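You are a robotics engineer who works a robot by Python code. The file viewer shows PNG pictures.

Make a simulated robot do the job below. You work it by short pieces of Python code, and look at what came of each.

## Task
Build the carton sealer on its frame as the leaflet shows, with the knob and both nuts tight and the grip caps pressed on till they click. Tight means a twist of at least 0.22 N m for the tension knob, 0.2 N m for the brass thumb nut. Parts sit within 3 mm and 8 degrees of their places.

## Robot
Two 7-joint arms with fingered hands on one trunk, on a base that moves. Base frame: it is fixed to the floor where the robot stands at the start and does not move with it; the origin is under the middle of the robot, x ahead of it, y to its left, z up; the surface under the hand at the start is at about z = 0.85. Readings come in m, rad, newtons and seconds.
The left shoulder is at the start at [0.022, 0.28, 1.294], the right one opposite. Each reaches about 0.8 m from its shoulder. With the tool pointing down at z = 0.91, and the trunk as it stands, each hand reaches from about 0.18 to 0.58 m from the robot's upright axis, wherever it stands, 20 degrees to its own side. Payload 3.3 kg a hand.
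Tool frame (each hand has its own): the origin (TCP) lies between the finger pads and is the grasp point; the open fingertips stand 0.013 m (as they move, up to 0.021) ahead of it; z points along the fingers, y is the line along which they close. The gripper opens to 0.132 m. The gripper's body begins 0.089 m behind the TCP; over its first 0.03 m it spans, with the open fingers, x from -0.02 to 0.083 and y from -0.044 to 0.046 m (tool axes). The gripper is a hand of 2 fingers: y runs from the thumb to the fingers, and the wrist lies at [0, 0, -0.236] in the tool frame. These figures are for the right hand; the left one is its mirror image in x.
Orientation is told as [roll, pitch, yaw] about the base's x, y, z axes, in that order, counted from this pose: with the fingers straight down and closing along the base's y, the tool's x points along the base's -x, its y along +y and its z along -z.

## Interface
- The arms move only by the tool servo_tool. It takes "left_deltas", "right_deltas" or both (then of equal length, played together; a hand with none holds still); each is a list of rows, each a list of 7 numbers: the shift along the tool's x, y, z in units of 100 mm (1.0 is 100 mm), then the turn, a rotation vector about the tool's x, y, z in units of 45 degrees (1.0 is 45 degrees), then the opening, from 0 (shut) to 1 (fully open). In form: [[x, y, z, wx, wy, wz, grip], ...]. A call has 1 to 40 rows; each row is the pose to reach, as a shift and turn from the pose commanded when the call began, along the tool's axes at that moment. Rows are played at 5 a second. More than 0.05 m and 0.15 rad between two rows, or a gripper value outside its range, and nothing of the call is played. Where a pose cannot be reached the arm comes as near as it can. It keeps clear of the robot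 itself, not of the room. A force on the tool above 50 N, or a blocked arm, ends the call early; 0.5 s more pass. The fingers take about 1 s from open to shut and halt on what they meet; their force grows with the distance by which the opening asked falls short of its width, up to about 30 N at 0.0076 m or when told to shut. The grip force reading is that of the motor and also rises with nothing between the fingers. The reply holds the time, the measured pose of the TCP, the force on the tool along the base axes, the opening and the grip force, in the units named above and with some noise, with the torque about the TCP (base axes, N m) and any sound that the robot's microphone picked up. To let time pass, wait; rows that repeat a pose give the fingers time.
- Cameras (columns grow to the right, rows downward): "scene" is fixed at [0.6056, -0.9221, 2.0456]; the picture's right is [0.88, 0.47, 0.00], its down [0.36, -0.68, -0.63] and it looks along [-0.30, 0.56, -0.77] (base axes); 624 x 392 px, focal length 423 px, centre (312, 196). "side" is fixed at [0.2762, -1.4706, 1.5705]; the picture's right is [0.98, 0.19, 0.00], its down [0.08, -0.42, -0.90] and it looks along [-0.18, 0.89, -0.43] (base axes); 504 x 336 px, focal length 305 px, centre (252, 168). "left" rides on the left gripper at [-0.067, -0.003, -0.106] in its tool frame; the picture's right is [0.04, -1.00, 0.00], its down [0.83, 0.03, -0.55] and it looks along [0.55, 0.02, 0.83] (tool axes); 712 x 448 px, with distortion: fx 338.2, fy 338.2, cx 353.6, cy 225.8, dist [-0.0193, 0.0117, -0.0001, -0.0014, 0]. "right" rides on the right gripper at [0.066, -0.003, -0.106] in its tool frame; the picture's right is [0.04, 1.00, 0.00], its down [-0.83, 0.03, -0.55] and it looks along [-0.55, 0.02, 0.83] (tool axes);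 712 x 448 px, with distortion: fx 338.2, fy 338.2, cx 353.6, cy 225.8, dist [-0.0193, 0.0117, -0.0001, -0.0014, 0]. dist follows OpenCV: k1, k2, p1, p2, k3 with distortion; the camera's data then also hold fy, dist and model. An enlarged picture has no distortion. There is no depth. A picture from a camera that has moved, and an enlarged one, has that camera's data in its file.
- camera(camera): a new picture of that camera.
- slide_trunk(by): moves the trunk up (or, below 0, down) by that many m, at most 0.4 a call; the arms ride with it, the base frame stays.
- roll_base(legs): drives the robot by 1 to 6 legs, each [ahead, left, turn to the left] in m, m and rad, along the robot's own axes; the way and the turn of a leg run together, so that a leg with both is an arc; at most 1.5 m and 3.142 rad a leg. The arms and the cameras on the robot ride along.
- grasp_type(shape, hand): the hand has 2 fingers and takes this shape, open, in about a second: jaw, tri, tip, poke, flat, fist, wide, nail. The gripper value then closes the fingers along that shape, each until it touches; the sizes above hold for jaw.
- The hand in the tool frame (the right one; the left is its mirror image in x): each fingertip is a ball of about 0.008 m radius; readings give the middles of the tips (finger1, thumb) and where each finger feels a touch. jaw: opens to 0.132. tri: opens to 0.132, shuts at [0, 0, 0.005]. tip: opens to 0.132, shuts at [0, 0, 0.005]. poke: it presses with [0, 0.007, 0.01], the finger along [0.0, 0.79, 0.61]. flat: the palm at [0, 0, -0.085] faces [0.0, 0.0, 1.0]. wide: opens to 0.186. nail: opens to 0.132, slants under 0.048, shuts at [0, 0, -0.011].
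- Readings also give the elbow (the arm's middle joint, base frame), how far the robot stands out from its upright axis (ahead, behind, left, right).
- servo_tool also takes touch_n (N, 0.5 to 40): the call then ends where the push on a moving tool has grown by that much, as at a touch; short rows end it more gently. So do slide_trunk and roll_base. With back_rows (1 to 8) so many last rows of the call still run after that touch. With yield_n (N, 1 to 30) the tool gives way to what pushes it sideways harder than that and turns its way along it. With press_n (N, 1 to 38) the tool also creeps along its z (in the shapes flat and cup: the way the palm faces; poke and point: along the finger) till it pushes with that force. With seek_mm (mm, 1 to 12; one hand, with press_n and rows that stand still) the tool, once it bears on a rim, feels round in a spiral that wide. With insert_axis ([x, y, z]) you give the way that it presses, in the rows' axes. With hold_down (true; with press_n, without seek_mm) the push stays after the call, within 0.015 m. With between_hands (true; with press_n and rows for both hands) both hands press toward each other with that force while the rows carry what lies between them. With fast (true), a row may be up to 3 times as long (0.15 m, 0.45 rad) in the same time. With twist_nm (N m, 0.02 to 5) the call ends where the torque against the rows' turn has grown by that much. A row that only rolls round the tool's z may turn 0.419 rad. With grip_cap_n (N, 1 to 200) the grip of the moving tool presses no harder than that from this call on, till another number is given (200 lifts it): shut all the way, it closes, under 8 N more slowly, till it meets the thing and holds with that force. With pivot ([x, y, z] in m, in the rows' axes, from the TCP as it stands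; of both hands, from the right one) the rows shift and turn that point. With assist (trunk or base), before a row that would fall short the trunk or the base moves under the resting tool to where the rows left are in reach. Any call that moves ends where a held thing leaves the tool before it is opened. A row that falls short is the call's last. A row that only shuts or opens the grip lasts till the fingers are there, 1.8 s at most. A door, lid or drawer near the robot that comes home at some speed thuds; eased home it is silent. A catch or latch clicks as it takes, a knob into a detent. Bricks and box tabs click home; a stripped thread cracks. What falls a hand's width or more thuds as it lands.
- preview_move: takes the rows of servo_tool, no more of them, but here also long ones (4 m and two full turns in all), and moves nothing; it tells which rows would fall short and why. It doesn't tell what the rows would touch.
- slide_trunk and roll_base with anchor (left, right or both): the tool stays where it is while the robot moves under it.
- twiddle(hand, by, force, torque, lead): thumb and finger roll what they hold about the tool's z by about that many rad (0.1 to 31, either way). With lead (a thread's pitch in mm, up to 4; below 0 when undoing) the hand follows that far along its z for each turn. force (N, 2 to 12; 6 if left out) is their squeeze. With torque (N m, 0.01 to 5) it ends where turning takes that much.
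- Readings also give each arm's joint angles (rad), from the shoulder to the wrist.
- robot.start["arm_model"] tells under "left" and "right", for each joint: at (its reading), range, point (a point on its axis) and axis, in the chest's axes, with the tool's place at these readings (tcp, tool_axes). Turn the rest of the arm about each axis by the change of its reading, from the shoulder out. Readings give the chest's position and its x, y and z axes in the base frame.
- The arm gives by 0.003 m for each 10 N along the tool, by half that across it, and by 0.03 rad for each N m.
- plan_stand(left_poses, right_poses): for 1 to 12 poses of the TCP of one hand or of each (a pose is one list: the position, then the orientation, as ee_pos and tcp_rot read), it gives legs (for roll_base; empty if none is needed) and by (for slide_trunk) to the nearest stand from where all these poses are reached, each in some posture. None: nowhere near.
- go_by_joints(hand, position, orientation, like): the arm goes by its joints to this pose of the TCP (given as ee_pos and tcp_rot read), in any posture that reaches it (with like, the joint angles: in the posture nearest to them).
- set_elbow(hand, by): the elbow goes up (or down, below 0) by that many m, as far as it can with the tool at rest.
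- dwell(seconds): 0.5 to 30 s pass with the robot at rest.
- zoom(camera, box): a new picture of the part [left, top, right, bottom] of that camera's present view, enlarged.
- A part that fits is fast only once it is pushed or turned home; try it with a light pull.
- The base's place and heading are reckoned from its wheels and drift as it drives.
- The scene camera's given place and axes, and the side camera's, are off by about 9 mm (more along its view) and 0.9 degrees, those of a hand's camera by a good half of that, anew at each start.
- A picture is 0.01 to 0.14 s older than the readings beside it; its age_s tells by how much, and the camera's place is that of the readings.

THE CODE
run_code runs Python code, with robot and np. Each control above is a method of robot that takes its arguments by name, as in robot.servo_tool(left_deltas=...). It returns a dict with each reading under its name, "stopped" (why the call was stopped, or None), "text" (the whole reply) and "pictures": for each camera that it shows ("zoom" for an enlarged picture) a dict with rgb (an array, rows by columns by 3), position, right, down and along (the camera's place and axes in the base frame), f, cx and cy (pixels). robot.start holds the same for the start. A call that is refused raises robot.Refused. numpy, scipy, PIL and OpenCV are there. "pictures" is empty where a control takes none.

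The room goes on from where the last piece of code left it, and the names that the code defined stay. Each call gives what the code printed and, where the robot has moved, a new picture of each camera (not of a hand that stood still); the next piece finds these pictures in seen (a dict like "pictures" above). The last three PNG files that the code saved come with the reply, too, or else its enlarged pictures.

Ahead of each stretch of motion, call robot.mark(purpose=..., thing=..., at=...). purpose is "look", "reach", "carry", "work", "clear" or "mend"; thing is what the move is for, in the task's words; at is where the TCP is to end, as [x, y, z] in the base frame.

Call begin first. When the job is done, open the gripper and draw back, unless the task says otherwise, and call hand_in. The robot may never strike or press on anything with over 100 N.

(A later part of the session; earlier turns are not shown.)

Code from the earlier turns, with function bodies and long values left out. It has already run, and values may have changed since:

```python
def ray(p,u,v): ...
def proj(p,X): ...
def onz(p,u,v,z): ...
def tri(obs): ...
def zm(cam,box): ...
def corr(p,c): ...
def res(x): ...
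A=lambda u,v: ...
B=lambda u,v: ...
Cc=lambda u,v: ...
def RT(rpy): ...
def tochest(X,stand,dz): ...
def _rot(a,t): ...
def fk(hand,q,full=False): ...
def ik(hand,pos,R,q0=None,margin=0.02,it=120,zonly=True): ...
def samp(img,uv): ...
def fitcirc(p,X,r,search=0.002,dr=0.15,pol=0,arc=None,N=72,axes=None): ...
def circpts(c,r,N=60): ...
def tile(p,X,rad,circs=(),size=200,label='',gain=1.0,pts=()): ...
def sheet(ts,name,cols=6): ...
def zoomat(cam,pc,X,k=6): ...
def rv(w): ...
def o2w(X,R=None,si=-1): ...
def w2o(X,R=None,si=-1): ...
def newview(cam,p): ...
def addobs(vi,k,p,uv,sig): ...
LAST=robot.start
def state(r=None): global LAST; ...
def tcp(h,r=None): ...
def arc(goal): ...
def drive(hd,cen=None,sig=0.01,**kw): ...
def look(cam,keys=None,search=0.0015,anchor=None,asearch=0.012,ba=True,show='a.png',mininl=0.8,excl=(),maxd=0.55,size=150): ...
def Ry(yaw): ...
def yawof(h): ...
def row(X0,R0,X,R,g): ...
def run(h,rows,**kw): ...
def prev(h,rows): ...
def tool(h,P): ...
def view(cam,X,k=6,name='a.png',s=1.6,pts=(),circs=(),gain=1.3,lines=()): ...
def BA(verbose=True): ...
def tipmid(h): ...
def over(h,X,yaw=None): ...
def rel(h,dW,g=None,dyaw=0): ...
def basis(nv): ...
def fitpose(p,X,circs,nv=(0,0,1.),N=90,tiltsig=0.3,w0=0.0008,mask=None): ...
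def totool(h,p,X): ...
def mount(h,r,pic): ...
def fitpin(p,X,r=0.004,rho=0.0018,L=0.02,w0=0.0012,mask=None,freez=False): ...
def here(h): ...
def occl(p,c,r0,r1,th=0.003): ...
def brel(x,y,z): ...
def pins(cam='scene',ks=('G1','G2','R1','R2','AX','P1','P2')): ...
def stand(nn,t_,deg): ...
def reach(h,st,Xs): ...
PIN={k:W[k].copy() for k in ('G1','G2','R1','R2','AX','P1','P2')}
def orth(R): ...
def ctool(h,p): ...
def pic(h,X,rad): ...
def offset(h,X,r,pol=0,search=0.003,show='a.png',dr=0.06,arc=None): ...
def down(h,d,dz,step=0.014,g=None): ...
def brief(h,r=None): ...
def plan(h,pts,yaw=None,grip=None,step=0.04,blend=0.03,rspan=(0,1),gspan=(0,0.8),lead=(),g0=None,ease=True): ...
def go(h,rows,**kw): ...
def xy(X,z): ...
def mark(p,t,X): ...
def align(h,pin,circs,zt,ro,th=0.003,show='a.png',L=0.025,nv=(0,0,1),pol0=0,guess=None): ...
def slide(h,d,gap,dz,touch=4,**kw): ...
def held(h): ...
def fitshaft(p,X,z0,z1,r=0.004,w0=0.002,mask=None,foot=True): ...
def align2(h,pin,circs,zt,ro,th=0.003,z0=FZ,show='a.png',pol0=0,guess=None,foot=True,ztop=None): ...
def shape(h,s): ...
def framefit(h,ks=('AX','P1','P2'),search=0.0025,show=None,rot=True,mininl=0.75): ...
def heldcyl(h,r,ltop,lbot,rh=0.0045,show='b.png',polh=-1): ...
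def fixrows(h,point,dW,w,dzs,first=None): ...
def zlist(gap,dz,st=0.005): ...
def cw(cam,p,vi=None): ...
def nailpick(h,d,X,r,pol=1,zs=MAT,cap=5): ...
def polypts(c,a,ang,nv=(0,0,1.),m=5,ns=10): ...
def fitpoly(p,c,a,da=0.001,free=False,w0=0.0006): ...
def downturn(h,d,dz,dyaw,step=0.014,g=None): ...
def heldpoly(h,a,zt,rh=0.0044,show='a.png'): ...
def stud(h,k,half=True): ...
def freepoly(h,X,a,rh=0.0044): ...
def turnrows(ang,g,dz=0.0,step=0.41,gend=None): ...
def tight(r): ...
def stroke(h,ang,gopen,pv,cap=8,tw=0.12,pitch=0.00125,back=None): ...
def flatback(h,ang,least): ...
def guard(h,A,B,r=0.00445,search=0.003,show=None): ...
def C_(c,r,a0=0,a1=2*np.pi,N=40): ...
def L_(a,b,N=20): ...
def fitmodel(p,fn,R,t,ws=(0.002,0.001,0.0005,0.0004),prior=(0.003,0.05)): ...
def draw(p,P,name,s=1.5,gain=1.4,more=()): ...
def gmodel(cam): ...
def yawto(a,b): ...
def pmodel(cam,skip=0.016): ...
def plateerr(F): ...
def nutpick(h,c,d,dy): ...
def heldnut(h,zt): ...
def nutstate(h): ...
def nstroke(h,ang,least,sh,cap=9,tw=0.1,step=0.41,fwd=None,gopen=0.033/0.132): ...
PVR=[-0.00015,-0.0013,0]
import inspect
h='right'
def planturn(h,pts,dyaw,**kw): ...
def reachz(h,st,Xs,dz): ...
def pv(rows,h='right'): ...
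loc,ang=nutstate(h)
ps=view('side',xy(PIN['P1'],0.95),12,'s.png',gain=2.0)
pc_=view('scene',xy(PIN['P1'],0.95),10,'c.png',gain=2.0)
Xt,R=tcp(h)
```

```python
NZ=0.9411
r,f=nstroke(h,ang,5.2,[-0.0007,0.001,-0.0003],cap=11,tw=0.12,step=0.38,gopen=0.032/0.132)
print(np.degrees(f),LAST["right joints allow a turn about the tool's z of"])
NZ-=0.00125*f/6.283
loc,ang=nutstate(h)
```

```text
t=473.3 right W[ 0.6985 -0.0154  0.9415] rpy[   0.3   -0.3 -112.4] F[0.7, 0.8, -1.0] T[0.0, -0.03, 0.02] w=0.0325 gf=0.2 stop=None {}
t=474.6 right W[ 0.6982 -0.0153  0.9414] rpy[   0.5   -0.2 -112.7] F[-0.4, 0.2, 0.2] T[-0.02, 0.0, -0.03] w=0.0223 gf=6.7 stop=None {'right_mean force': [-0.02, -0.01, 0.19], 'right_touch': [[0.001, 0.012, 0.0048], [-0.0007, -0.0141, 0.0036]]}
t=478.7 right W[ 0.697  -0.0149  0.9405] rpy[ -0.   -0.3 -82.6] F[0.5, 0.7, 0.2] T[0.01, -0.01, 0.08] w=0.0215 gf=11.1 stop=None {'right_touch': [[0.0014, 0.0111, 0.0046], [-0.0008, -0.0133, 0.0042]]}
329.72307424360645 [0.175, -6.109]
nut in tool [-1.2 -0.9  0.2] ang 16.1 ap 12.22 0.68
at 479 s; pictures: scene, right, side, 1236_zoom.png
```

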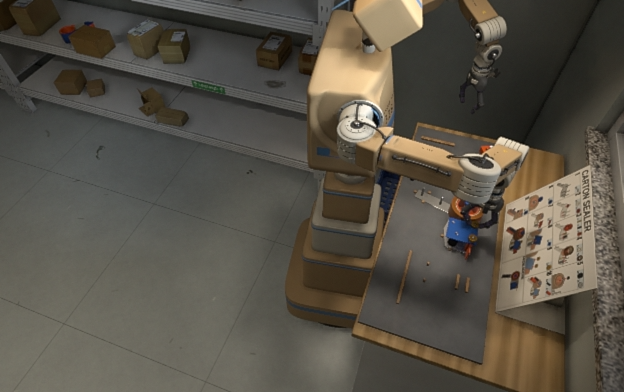

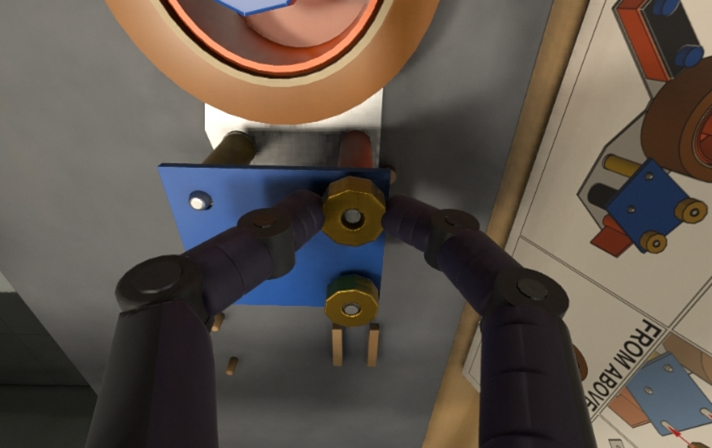

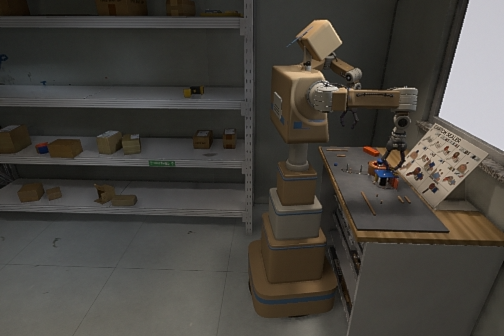

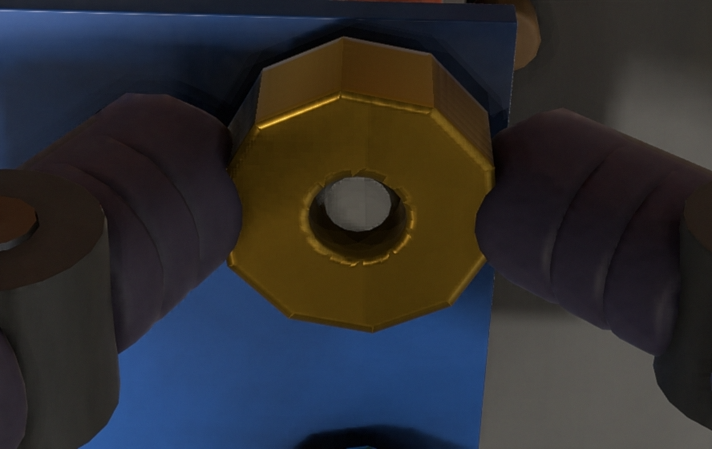

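```python
def nutz(k):
    out=[]
    for cam in('side','scene'):
        p=view(cam,xy(PIN[k],0.935),12,cam+'.png',gain=2.0,circs=[(xy(PIN[k]+[0.0008,0.0012,0],NZ),0.0124)])
nutz('P1')
print(robot.dwell(seconds=0.5)['right_torque'] if False else '')
```

```text
at 479 s; pictures: side.png, scene.png
```

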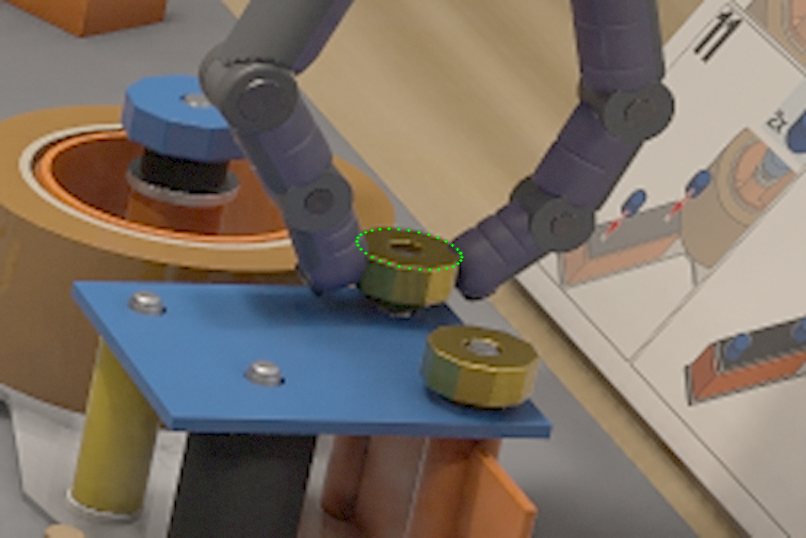

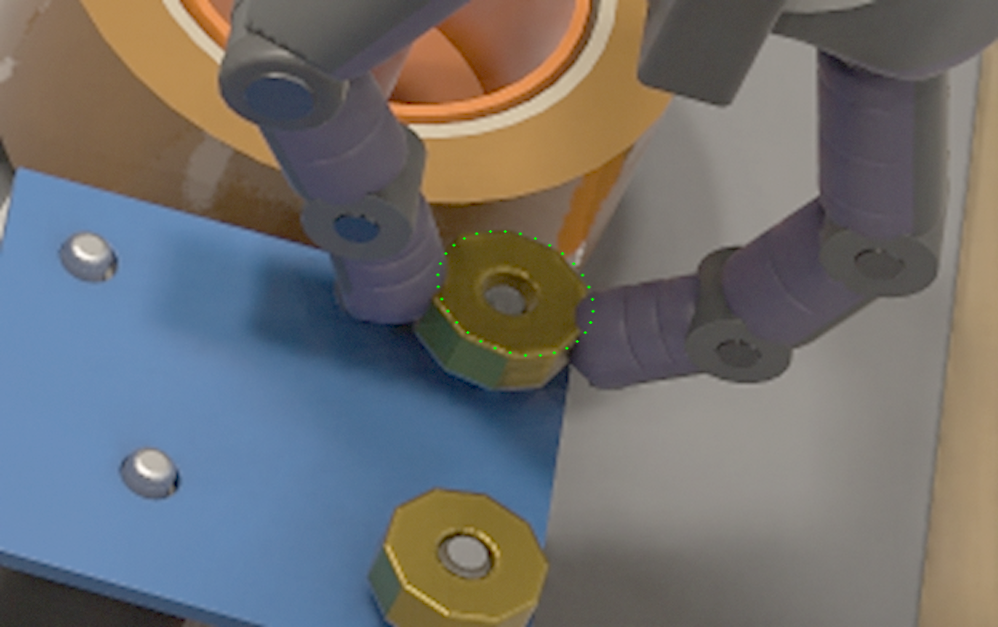

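```python
for i in range(2):
    sh=[float(np.clip(loc[0]-PVR[0],-0.001,0.001))*0.6,float(np.clip(loc[1]-PVR[1],-0.001,0.001))*0.6,float(np.clip(tcp(h)[0][2]-0.9412,-0.0015,0.001))]
    r,f=nstroke(h,ang,3.85,sh,cap=14,tw=0.13,step=0.34,gopen=0.032/0.132)
    print(np.degrees(f),LAST["right joints allow a turn about the tool's z of"])
    NZ-=0.00125*f/6.283
    loc,ang=nutstate(h)
    if r['stopped']: break
print(NZ)
```

```text
t=482.2 right W[ 0.6969 -0.0158  0.94  ] rpy[  0.2   0.2 142.2] F[0.0, 0.3, -0.1] T[0.0, 0.0, 0.01] w=0.0326 gf=0.1 stop=None {}
t=483.6 right W[ 0.6965 -0.0156  0.9404] rpy[  0.    0.1 141.8] F[-0.2, 0.9, 0.1] T[0.03, 0.01, 0.03] w=0.0206 gf=14.5 stop=None {'right_mean force': [0.21, 0.16, 0.22], 'right_touch': [[0.0, 0.0119, 0.0051], [0.0002, -0.0132, 0.0034]]}
t=486.6 right W[ 0.6981 -0.0144  0.9416] rpy[  0.2  -0.3 -82.6] F[1.5, -0.1, 0.1] T[0.01, 0.01, 0.05] w=0.0206 gf=13.9 stop=None {'right_touch': [[0.0001, 0.0113, 0.0048], [-0.0006, -0.0129, 0.0031]]}
224.53865863068683 [0.175, -6.109]
nut in tool [-0.7 -1.4 -0.1] ang 10.5 ap 11.94 0.81
t=490.3 right W[ 0.6958 -0.0163  0.9401] rpy[  0.2   0.1 172.8] F[0.2, 0.0, 0.6] T[0.03, -0.02, 0.03] w=0.0315 gf=0.1 stop=None {}
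t=491.8 right W[ 0.6963 -0.0162  0.9403] rpy[  0.2   0.1 172.6] F[-0.3, 1.1, 0.0] T[0.05, 0.03, 0.05] w=0.0216 gf=12.0 stop=None {'right_mean force': [-0.09, -0.16, 0.34], 'right_touch': [[-0.0006, 0.0109, 0.0049], [0.0017, -0.0128, 0.004]]}
t=495.7 right W[ 0.6978 -0.0138  0.9387] rpy[  0.2  -0.5 -82.4] F[-1.4, -0.1, -0.6] T[-0.01, -0.03, 0.03] w=0.0217 gf=14.2 stop=None {'right_touch': [[-0.001, 0.0114, 0.0044], [0.0012, -0.0124, 0.0039]]}
255.01579600187245 [0.175, -6.109]
nut in tool [-0.9 -1.3  0.4] ang 3.1 ap 12.03 0.77
0.9382899257040241
at 496 s; pictures: scene, side, 1247_zoom.png, 1253_zoom.png
```

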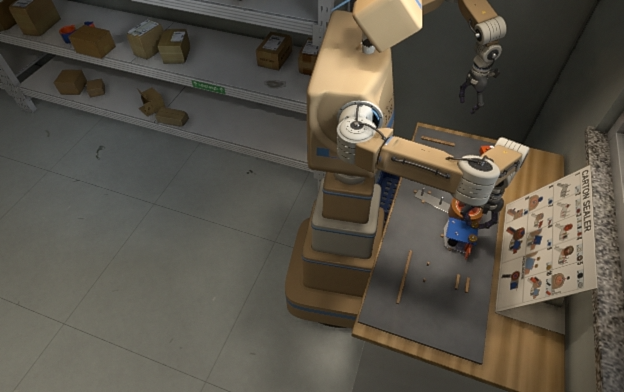

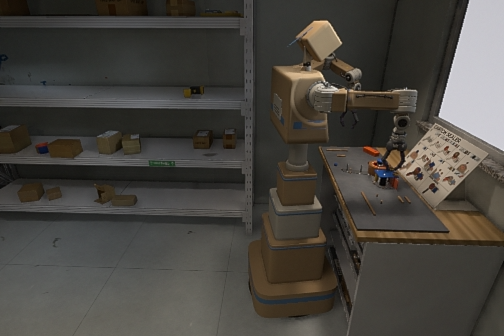

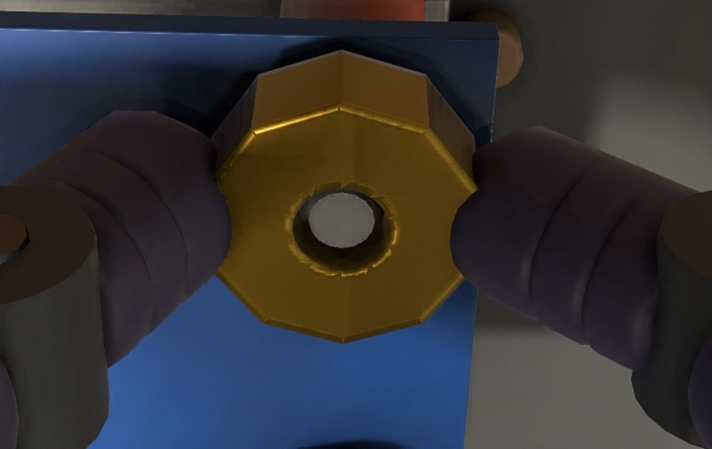

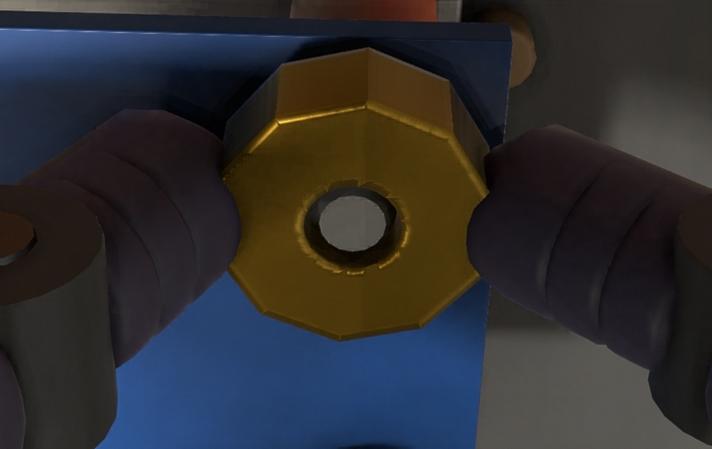

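```python
sh=[-0.0004,0,-0.0016]
r,f=nstroke(h,ang,3.6,sh,cap=30,tw=0.15,step=0.14,gopen=0.032/0.132)
print(np.degrees(f),LAST["right joints allow a turn about the tool's z of"])
NZ=0.9377
loc,ang=nutstate(h)
```

```text
t=499.3 right W[ 0.6958 -0.0157  0.9421] rpy[ -0.1   0.3 129.1] F[0.7, -0.3, 0.2] T[-0.01, 0.02, 0.02] w=0.0328 gf=0.1 stop=None {}
t=500.8 right W[ 0.6979 -0.0182  0.9412] rpy[  0.    0.5 128.8] F[5.7, -4.3, -0.2] T[-0.01, -0.01, -0.01] w=0.0224 gf=29.8 stop=None {'right_mean force': [2.09, -1.16, 0.05], 'right_touch': [[-0.0017, 0.0099, 0.003], [-0.002, -0.0127, 0.003]]}
t=507.1 right W[ 0.6974 -0.0075  0.9452] rpy[  0.1   0.6 -81.9] F[0.0, 14.8, 5.8] T[0.16, 0.02, 0.06] w=0.0192 gf=30.1 stop=None {'right_touch': [[-0.0038, 0.01, 0.0096], [-0.0041, -0.013, 0.0095]]}
211.4644568152403 [0.175, -6.109]
nut in tool [-2.7 -0.   7.8] ang 22.2 ap 11.86 0.54
at 507 s; pictures: scene, right, side, 1260_zoom.png
```

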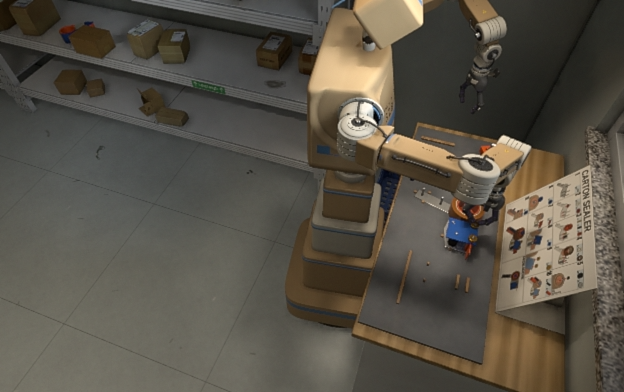

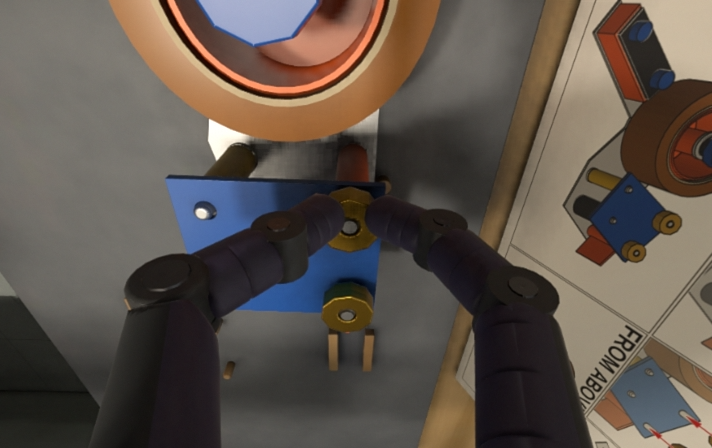

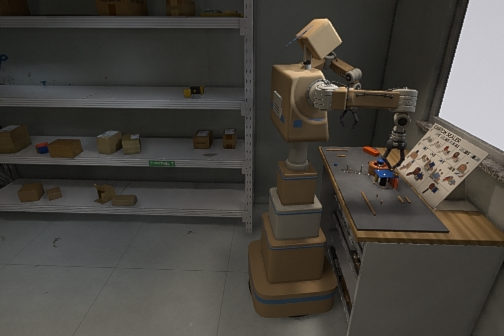

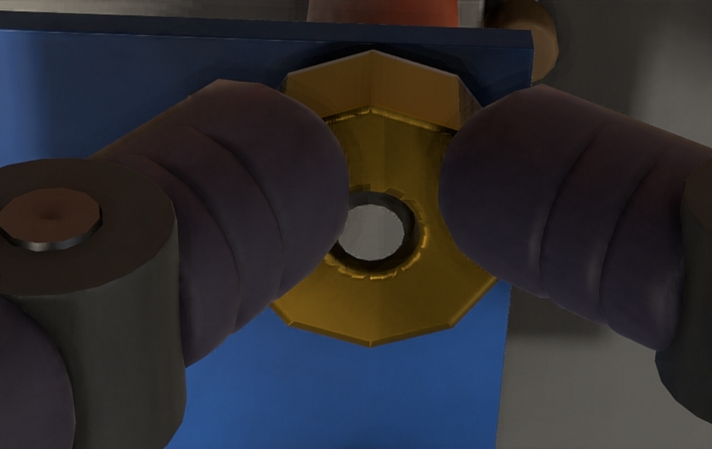

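```python
mark('mend','brass thumb nut',xy(PIN['P1'],0.9395))
run(h,[[0,0,0,0,0,0,0.032/0.132]]*2,grip_cap_n=30)
loc,ang=nutstate(h)
nutz('P1')
```

```text
t=509.8 right W[ 0.6975 -0.0075  0.9452] rpy[ -0.1  -0.4 -82.5] F[1.2, 0.0, -1.1] T[-0.01, -0.03, -0.02] w=0.032 gf=0.1 stop=None {'right_mean force': [0.22, -0.21, 0.67]}
nut in tool [-2.3 -2.3  7.9] ang 28.6 ap 11.87 0.53
at 510 s; pictures: scene, right, side, side.png, scene.png
```

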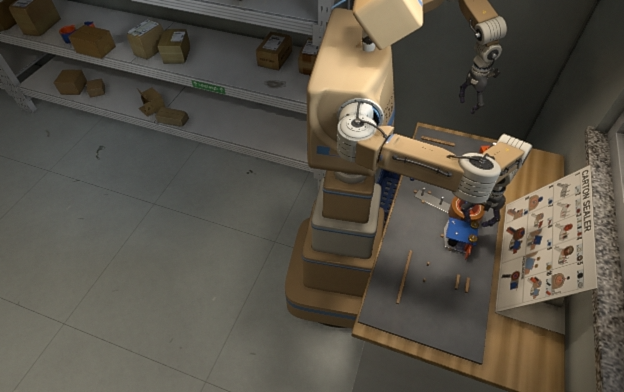

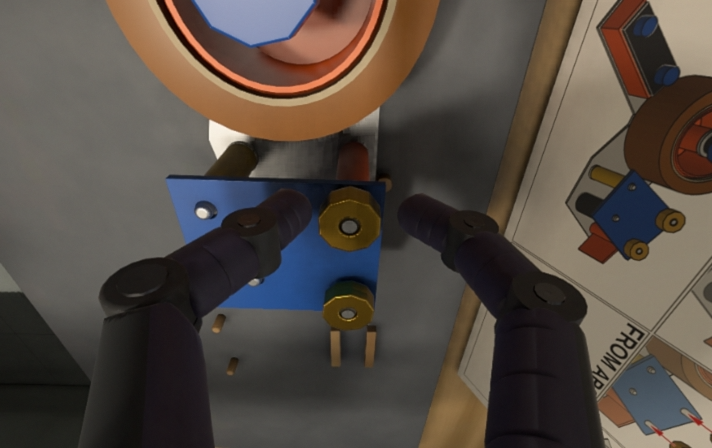

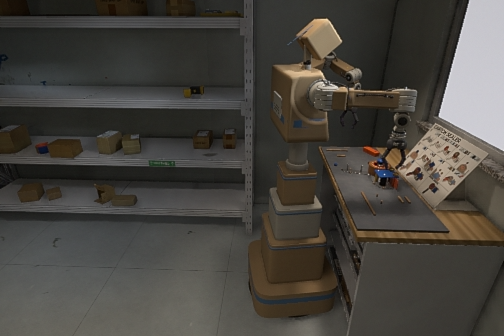

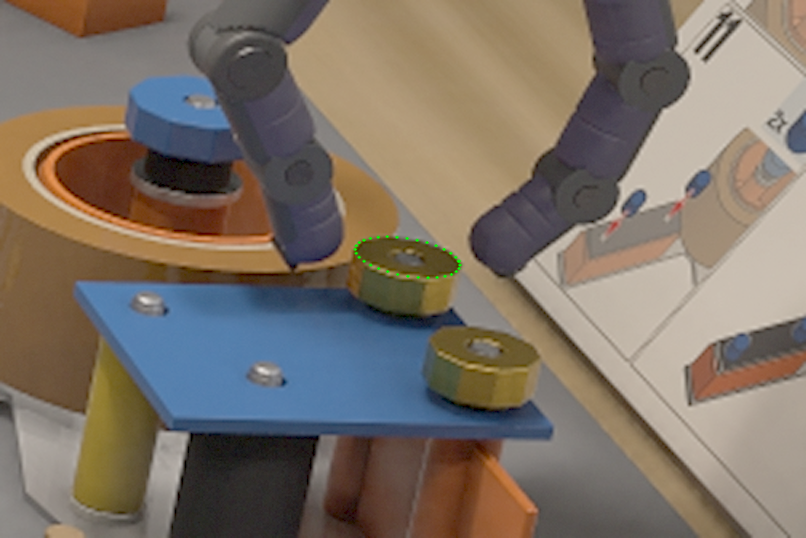

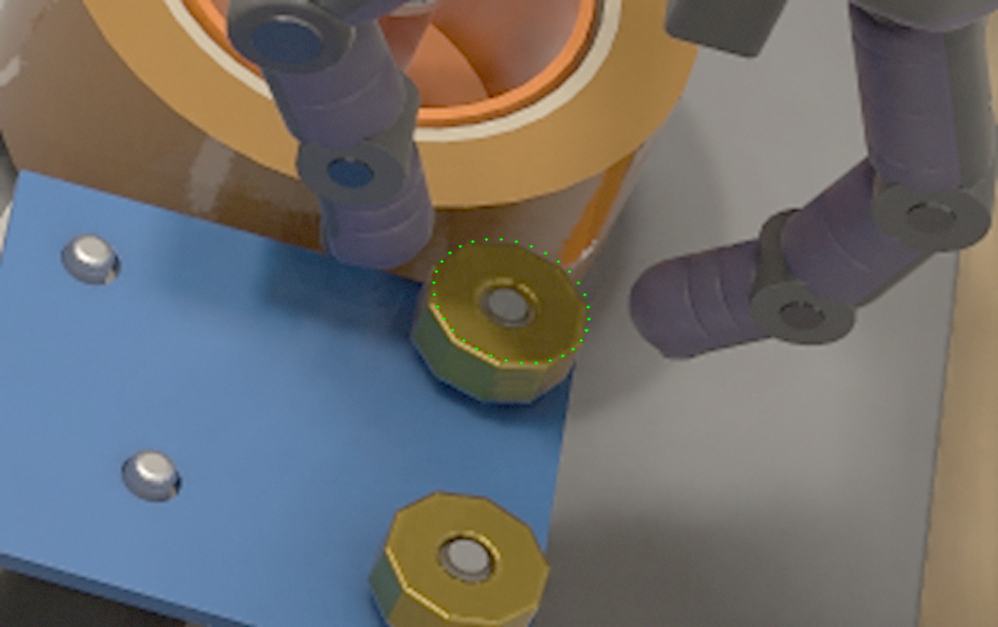

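```python
def nutat(h,k,z):
    p=pic(h,xy(PIN[k],z),0.02); Xt,R=ctool(h,p); c0=xy(PIN[k]+[0.0006,0.001,0],z)
    ch=fitcirc(p,c0,0.0046,0.003,0.08,-1)[0]; c,a_,an,nv,inl=fitpoly(p,ch,0.0123,0.0004); loc=R.T@(c-Xt)
    print('nut',c,'in tool',(loc*1000).round(1),'ang',round(np.degrees(an),1),'ap',round(a_*1000,2),round(inl,2)); return loc,an
loc,ang=nutat(h,'P1',0.9377)
sh=np.array([loc[0]-PVR[0],loc[1]-PVR[1],tcp(h)[0][2]-0.9394]); print(sh)
bk=flatback(h,ang,2.2); print(np.degrees(bk))
assert np.linalg.norm(sh[:2])<0.01
g=0.033/0.132; rows=turnrows(-bk,g)
for i,q in enumerate(rows):
    fxy=min(1,(i+1)/2); fz=float(np.clip((i-1)/(len(rows)-2),0,1)); q[:3]=[float(sh[0]*fxy/0.1),float(sh[1]*fxy/0.1),float(sh[2]*fz/0.1)]
run(h,rows,pivot=PVR,grip_cap_n=30)
loc,ang=nutat(h,'P1',0.9377)
```

```text
nut [ 0.6963 -0.0169  0.9377] in tool [-9.9 -2.1  7.9] ang 8.7 ap 12.29 0.64
[-0.0098 -0.0008  0.0058]
145.1659795600148
Traceback (most recent call last):
  File "code136", line 12, in <module>
    run(h,rows,pivot=PVR,grip_cap_n=30)
    ~~~^^^^^^^^^^^^^^^^^^^^^^^^^^^^^^^^
  File "code17", line 31, in run
    r=state(robot.servo_tool(**{h+'_deltas':rows},**kw)); GR[h]=rows[-1][6]; brief(h); return r
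            ~~~~~~~~~~~~~~~~^^^^^^^^^^^^^^^^^^^^^^^^^^^
Refused: row 1 steps farther than a row can; nothing moved
at 510 s; pictures: scene, side, 1271_zoom.png
```

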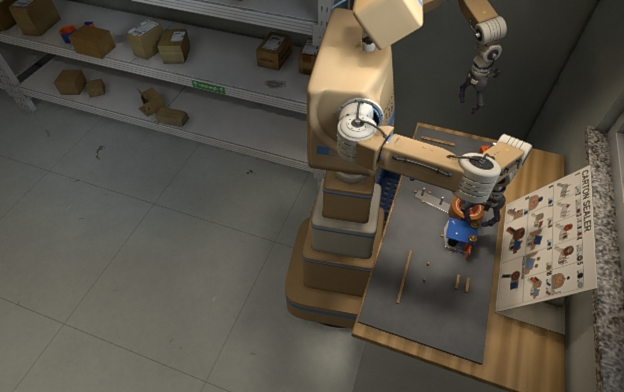

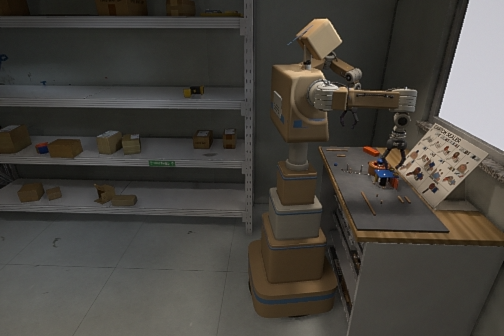

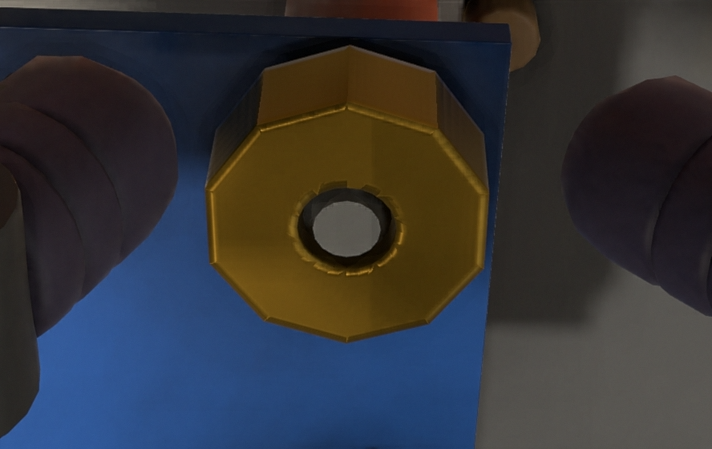

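```python
sh=np.array([-0.0093,-0.0007,0.0057]); bk=flatback(h,ang,3.0); print(np.degrees(bk))
rows=[[float(sh[0]*a/0.1),float(sh[1]*a/0.1),float(sh[2]*b/0.1),0,0,-w/(np.pi/4),g] for a,b,w in [(0.5,0.2,0.05),(1,0.6,0.17),(1,1,0.31)]]
rest=turnrows(-(bk-0.31),g)
for q in rest: rows.append([*rows[2][:3],0,0,q[5]+rows[2][5],g])
run(h,[[float(v) for v in q] for q in rows],pivot=PVR,grip_cap_n=30)
loc,ang=nutat(h,'P1',0.9377)
```

```text
181.1659795600148
t=512.5 right W[ 0.6942 -0.0259  0.937 ] rpy[ 0.1  0.1 99. ] F[-1.5, -1.0, 8.7] T[-0.02, 0.25, 0.02] w=0.0344 gf=0.0 stop=None {}
nut [ 0.696  -0.0163  0.9377] in tool [-11.8  -3.4  -1.8] ang 16.0 ap 12.5 0.84
at 512 s; pictures: scene, right, side, 1278_zoom.png
```

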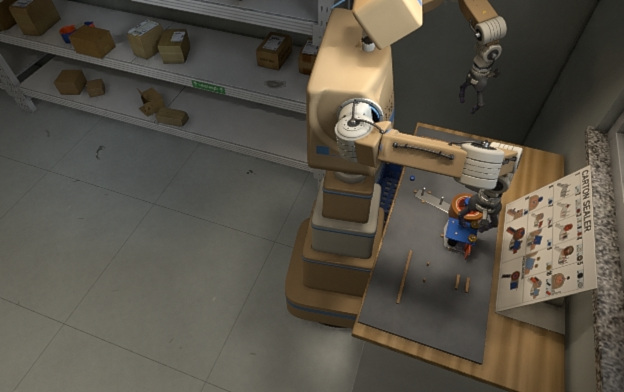

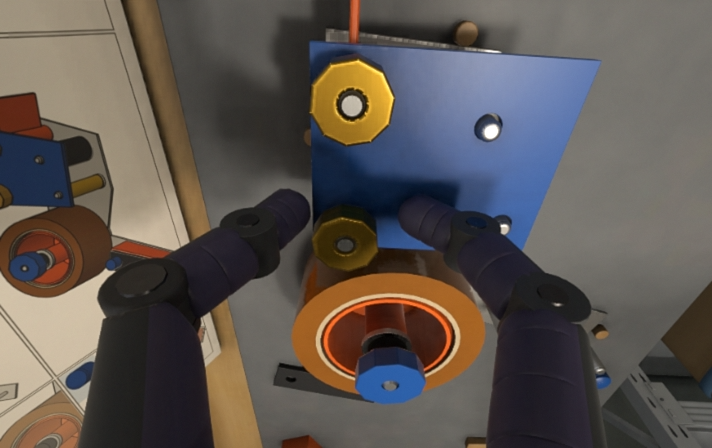

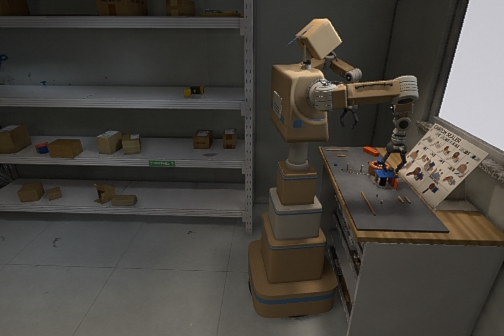

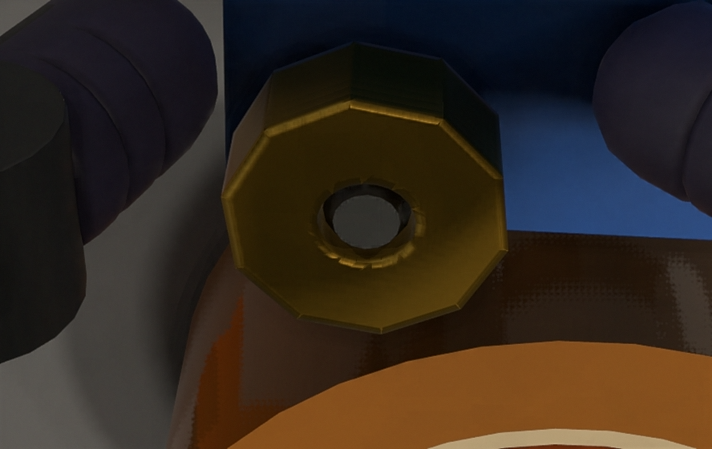

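```python
print(LAST['text'])
run(h,[rel(h,[0,0,0.004]),rel(h,[0.0008,0.005,0.005]),rel(h,[0.001,0.0105,0.005])])
print(LAST['right_joint angles'],LAST['chest position'])
loc,ang=nutat(h,'P1',0.9377)
```

```text
t: 512.5
left_ee_pos: [0.5247, 0.4635, 0.9992]
left_tcp_rot: [-0.004, 0.003, 0.865]
left_contact_force: [-0.2, 1.3, -0.5]
left_torque: [0.03, -0.05, 0.02]
left_grip_width: 0.0518
left_grip_force: 0.1
left_shape: tip
left_fingertips: [[0.0002, 0.0332, 0.0041], [0.0001, -0.0337, 0.0039]]
left_joint angles: [1.957, 0.613, -2.196, 1.773, -1.117, 0.222, -1.475]
left_elbow: [0.3509, 0.545, 1.3854]
right_ee_pos: [0.6985, -0.0227, 0.937]
right_tcp_rot: [0.001, 0.002, 1.735]
right_contact_force: [-1.5, -1.0, 8.7]
right_torque: [-0.02, 0.25, 0.02]
right_grip_width: 0.0344
right_grip_force: 0.0
right_shape: jaw
right_fingertips: [[-0.0003, 0.0246, 0.0054], [0.0005, -0.0244, 0.0055]]
right_joint angles: [1.773, 0.346, -2.21, 1.585, -0.998, 0.175, -0.188]
right_elbow: [0.6312, -0.1878, 1.3484]
right joints allow a turn about the tool's z of: [3.316, -2.967]
trunk travel left (down, up): [-0.588, 0.173]
robot x, y, heading: [0.2335, 0.059, 0.31]
stands out: [0.485, 0.306, 0.504, 0.429]
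chest position: [0.2398, 0.0599, 1.3065]
chest axes: [[0.9506, 0.3103, -0.0097], [-0.3103, 0.9506, -0.0009], [0.009, 0.0038, 1.0]]
t=513.4 right W[ 0.6964 -0.0153  0.9409] rpy[-0.2  0.2 98.6] F[0.0, 1.0, 0.9] T[0.01, 0.02, 0.0] w=0.033 gf=0.2 stop=None {}
[1.773, 0.314, -2.196, 1.562, -1.011, 0.185, -0.173] [0.2421, 0.0597, 1.3071]
nut [ 0.6967 -0.0147  0.9377] in tool [-1.5 -0.4  2.5] ang 15.5 ap 12.54 0.87
at 513 s; pictures: scene, right, side, 1282_zoom.png
```

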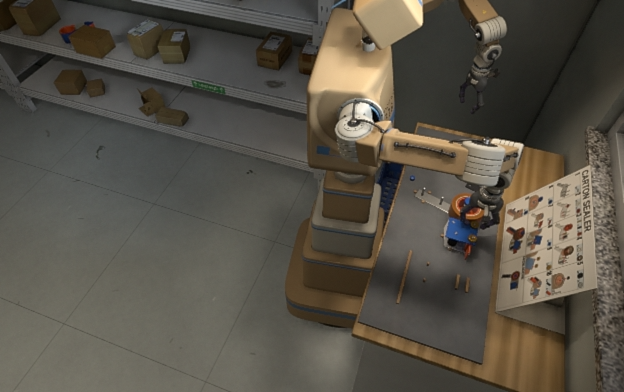

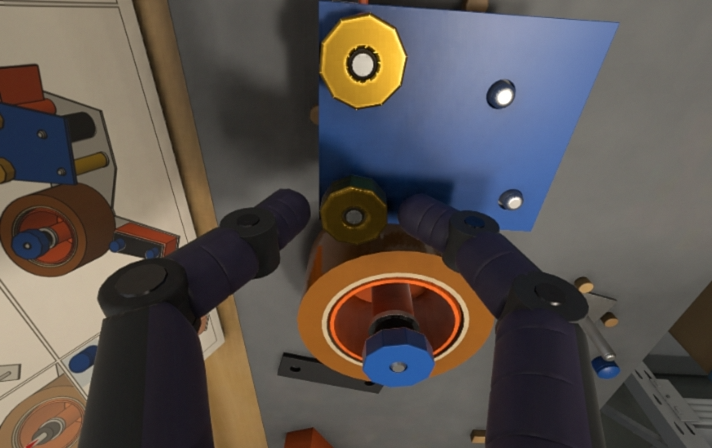

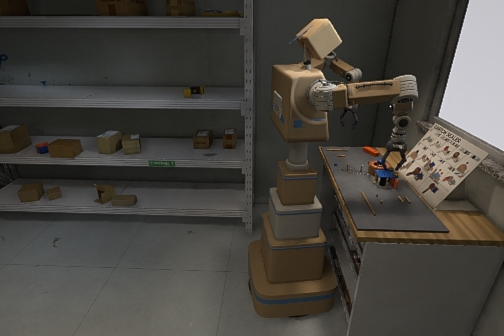

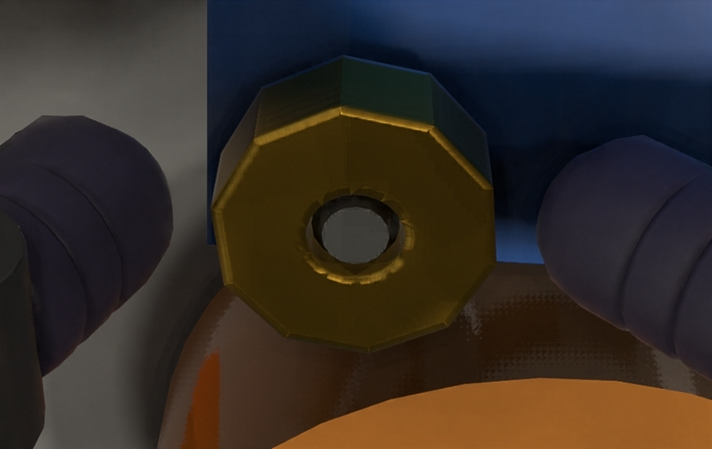

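```python
mark('work','brass thumb nut',xy(PIN['P1'],0.9396))
q=[-0.009,0.006,0.012,0,0,-7/45]
run(h,[q+[0.029/0.132]]+[q+[0.0]]*3,grip_cap_n=24)
print(LAST['right_fingertips'])
loc,ang=nutat(h,'P1',0.9377)
```

```text
t=514.7 right W[ 0.6955 -0.0142  0.9394] rpy[ -0.1   0.2 105.9] F[-2.0, 0.6, -0.3] T[-0.01, -0.01, 0.04] w=0.0233 gf=23.7 stop=None {'right_mean force': [-2.15, 0.19, -0.01], 'right_touch': [[-0.0003, 0.0118, 0.0039], [0.0001, -0.0119, 0.003]]}
[[0.0003, 0.017, 0.0041], [-0.0001, -0.0173, 0.0027]]
nut [ 0.6959 -0.0161  0.9377] in tool [ 0.5 -0.4  0.2] ang 17.7 ap 12.38 0.59
at 515 s; pictures: scene, right, side, 1286_zoom.png
```

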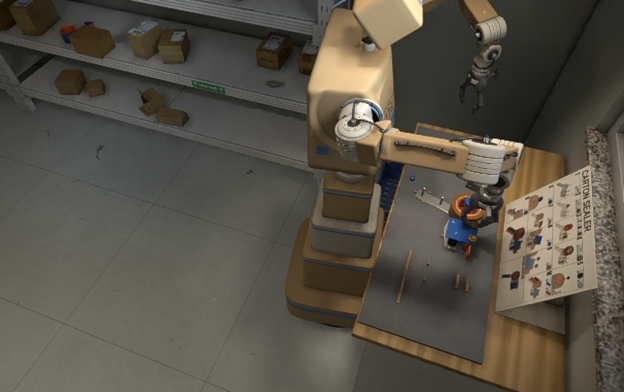

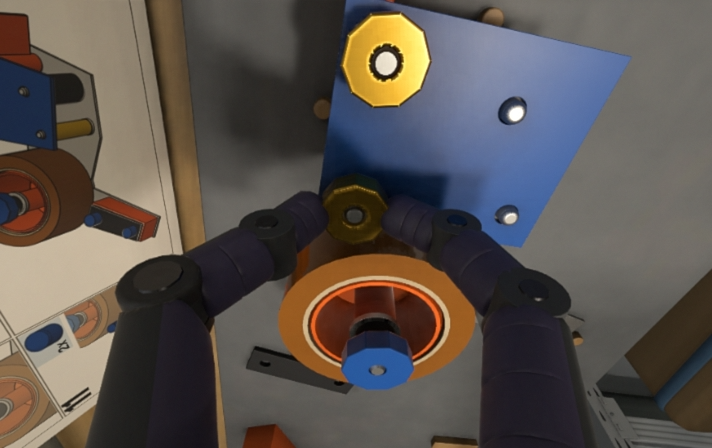

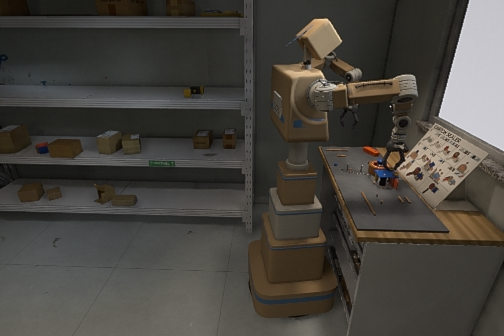

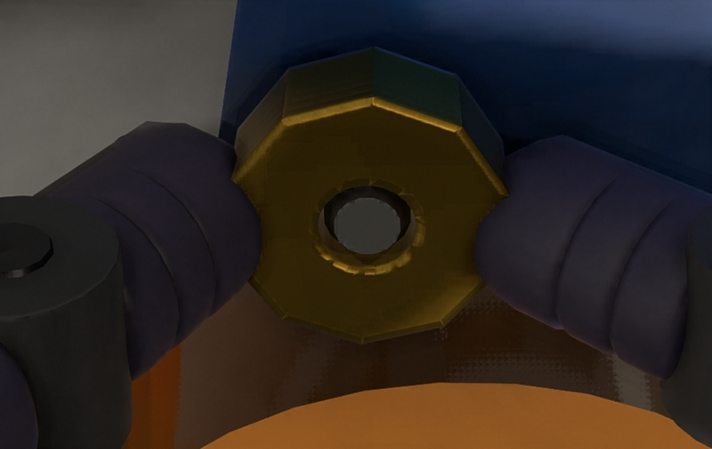

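```python
r=run(h,turnrows(2.4,0.0,dz=0.0002,step=0.12),twist_nm=0.14,pivot=[0,-0.0005,0])
loc,ang=nutat(h,'P1',0.9376)
```

```text
t=519.3 right W[ 0.6972 -0.0148  0.9395] rpy[ -0.1  -0.3 -32. ] F[3.8, -1.7, 0.2] T[-0.03, 0.05, -0.02] w=0.0225 gf=24.2 stop=None {'right_touch': [[-0.0007, 0.0117, 0.0041], [0.0004, -0.0133, 0.0039]]}
nut [ 0.6968 -0.0169  0.9376] in tool [-0.4 -0.8  1.1] ang 21.8 ap 12.02 0.76
at 519 s; pictures: scene, right, side, 1290_zoom.png
```

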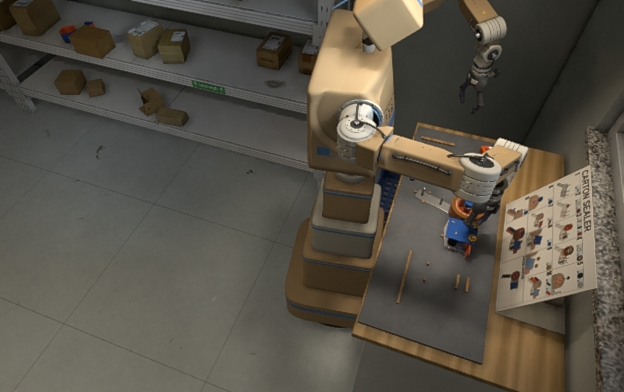

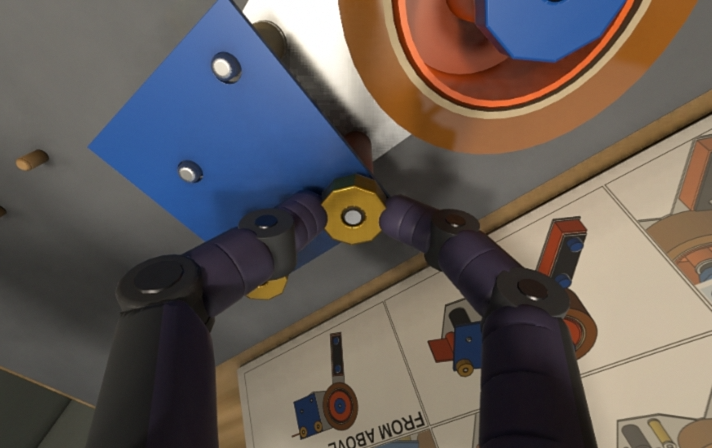

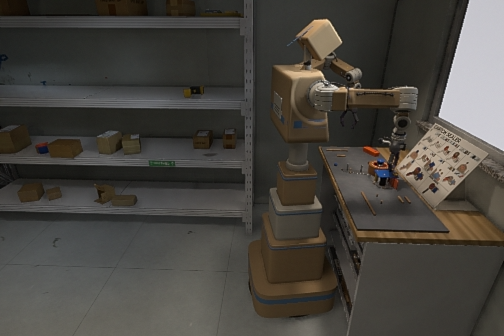

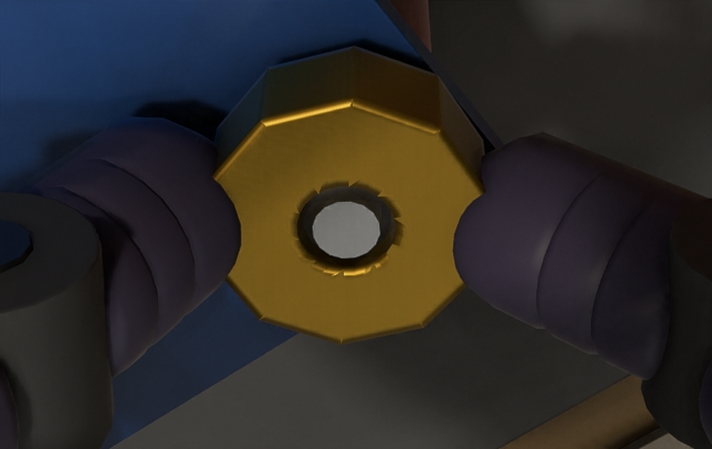

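```python
PVR=[0,-0.0007,0]
sh=[-0.0003,0.0,0.0]
r,f=nstroke(h,ang,2.9,sh,cap=24,tw=0.14,step=0.12,gopen=0.033/0.132)
print(np.degrees(f),LAST["right joints allow a turn about the tool's z of"])
loc,ang=nutat(h,'P1',0.9376)
```

```text
t=523.5 right W[ 0.6966 -0.0162  0.9382] rpy[  0.3   0.1 148.2] F[-0.6, -0.1, -1.1] T[0.01, 0.0, 0.03] w=0.0334 gf=0.0 stop=None {}
t=524.8 right W[ 0.6964 -0.0146  0.938 ] rpy[  0.2   0.1 148.2] F[1.7, 2.3, 0.0] T[0.01, -0.02, 0.01] w=0.0189 gf=24.1 stop=None {'right_mean force': [0.43, 0.71, 0.08], 'right_touch': [[0.0007, 0.0131, 0.0045], [0.0004, -0.0107, 0.0043]]}
t=529.4 right W[ 0.6974 -0.0157  0.9377] rpy[-0.4  0.2 24. ] F[-0.8, -1.1, 0.2] T[0.03, 0.01, 0.11] w=0.019 gf=24.1 stop=stopped in row 20 (right hand): the torque grew by the amount asked; the commanded pose is now the measured on {'right_touch': [[0.0, 0.0134, 0.0051], [0.0013, -0.012, 0.0041]]}
179.8392010290891 [2.094, -4.189]
nut [ 0.6957 -0.0165  0.9376] in tool [-1.3  0.3  0.9] ang 7.6 ap 12.17 0.62
at 529 s; pictures: scene, right, side, 1297_zoom.png
```

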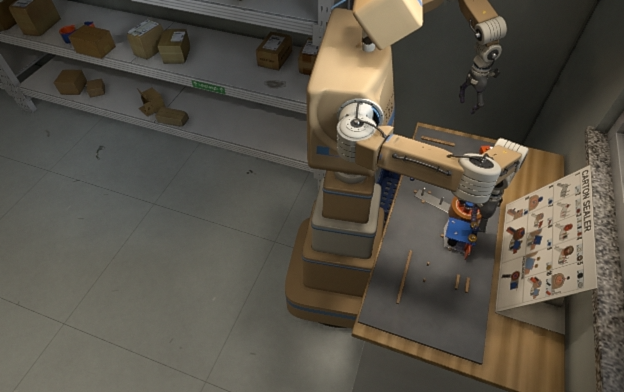

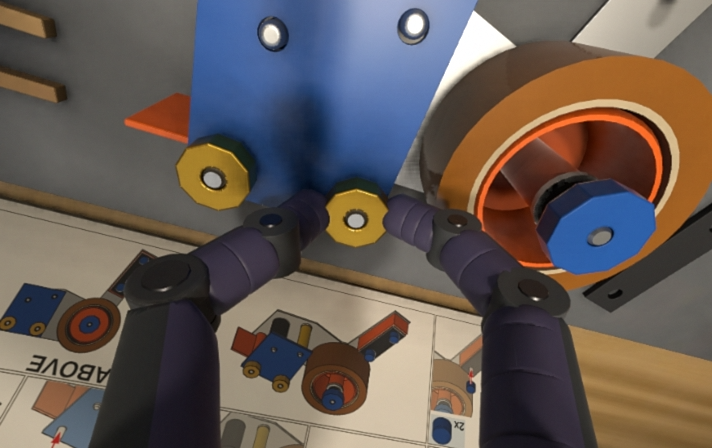

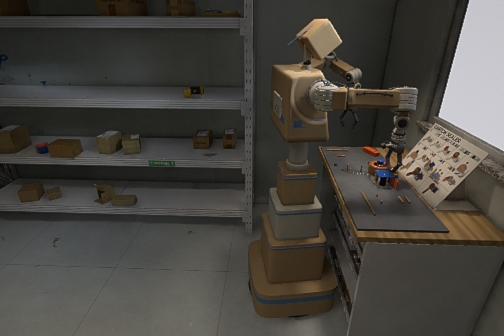

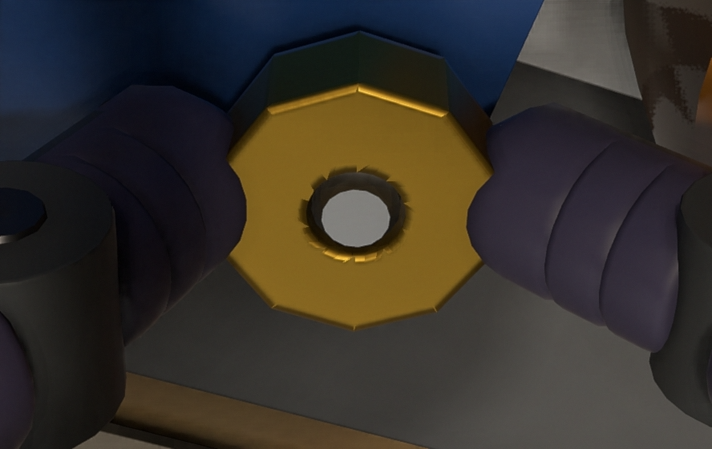

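```python
view('side',xy(PIN['P1'],0.94)+[0.004,-0.025,0],14,'side.png',gain=2.0); view('scene',xy(PIN['P1'],0.94)+[0.004,-0.025,0],12,'scene.png',gain=2.0)
view('right',xy(PIN['P1'],0.938)+[0.004,-0.035,0],3.5,'r.png',gain=2.0,s=1.2); print(LAST['right_fingertips'])
```

```text
[[-0.0011, 0.0171, 0.0046], [0.0008, -0.0168, 0.0047]]
at 529 s; pictures: side.png, scene.png, r.png
```

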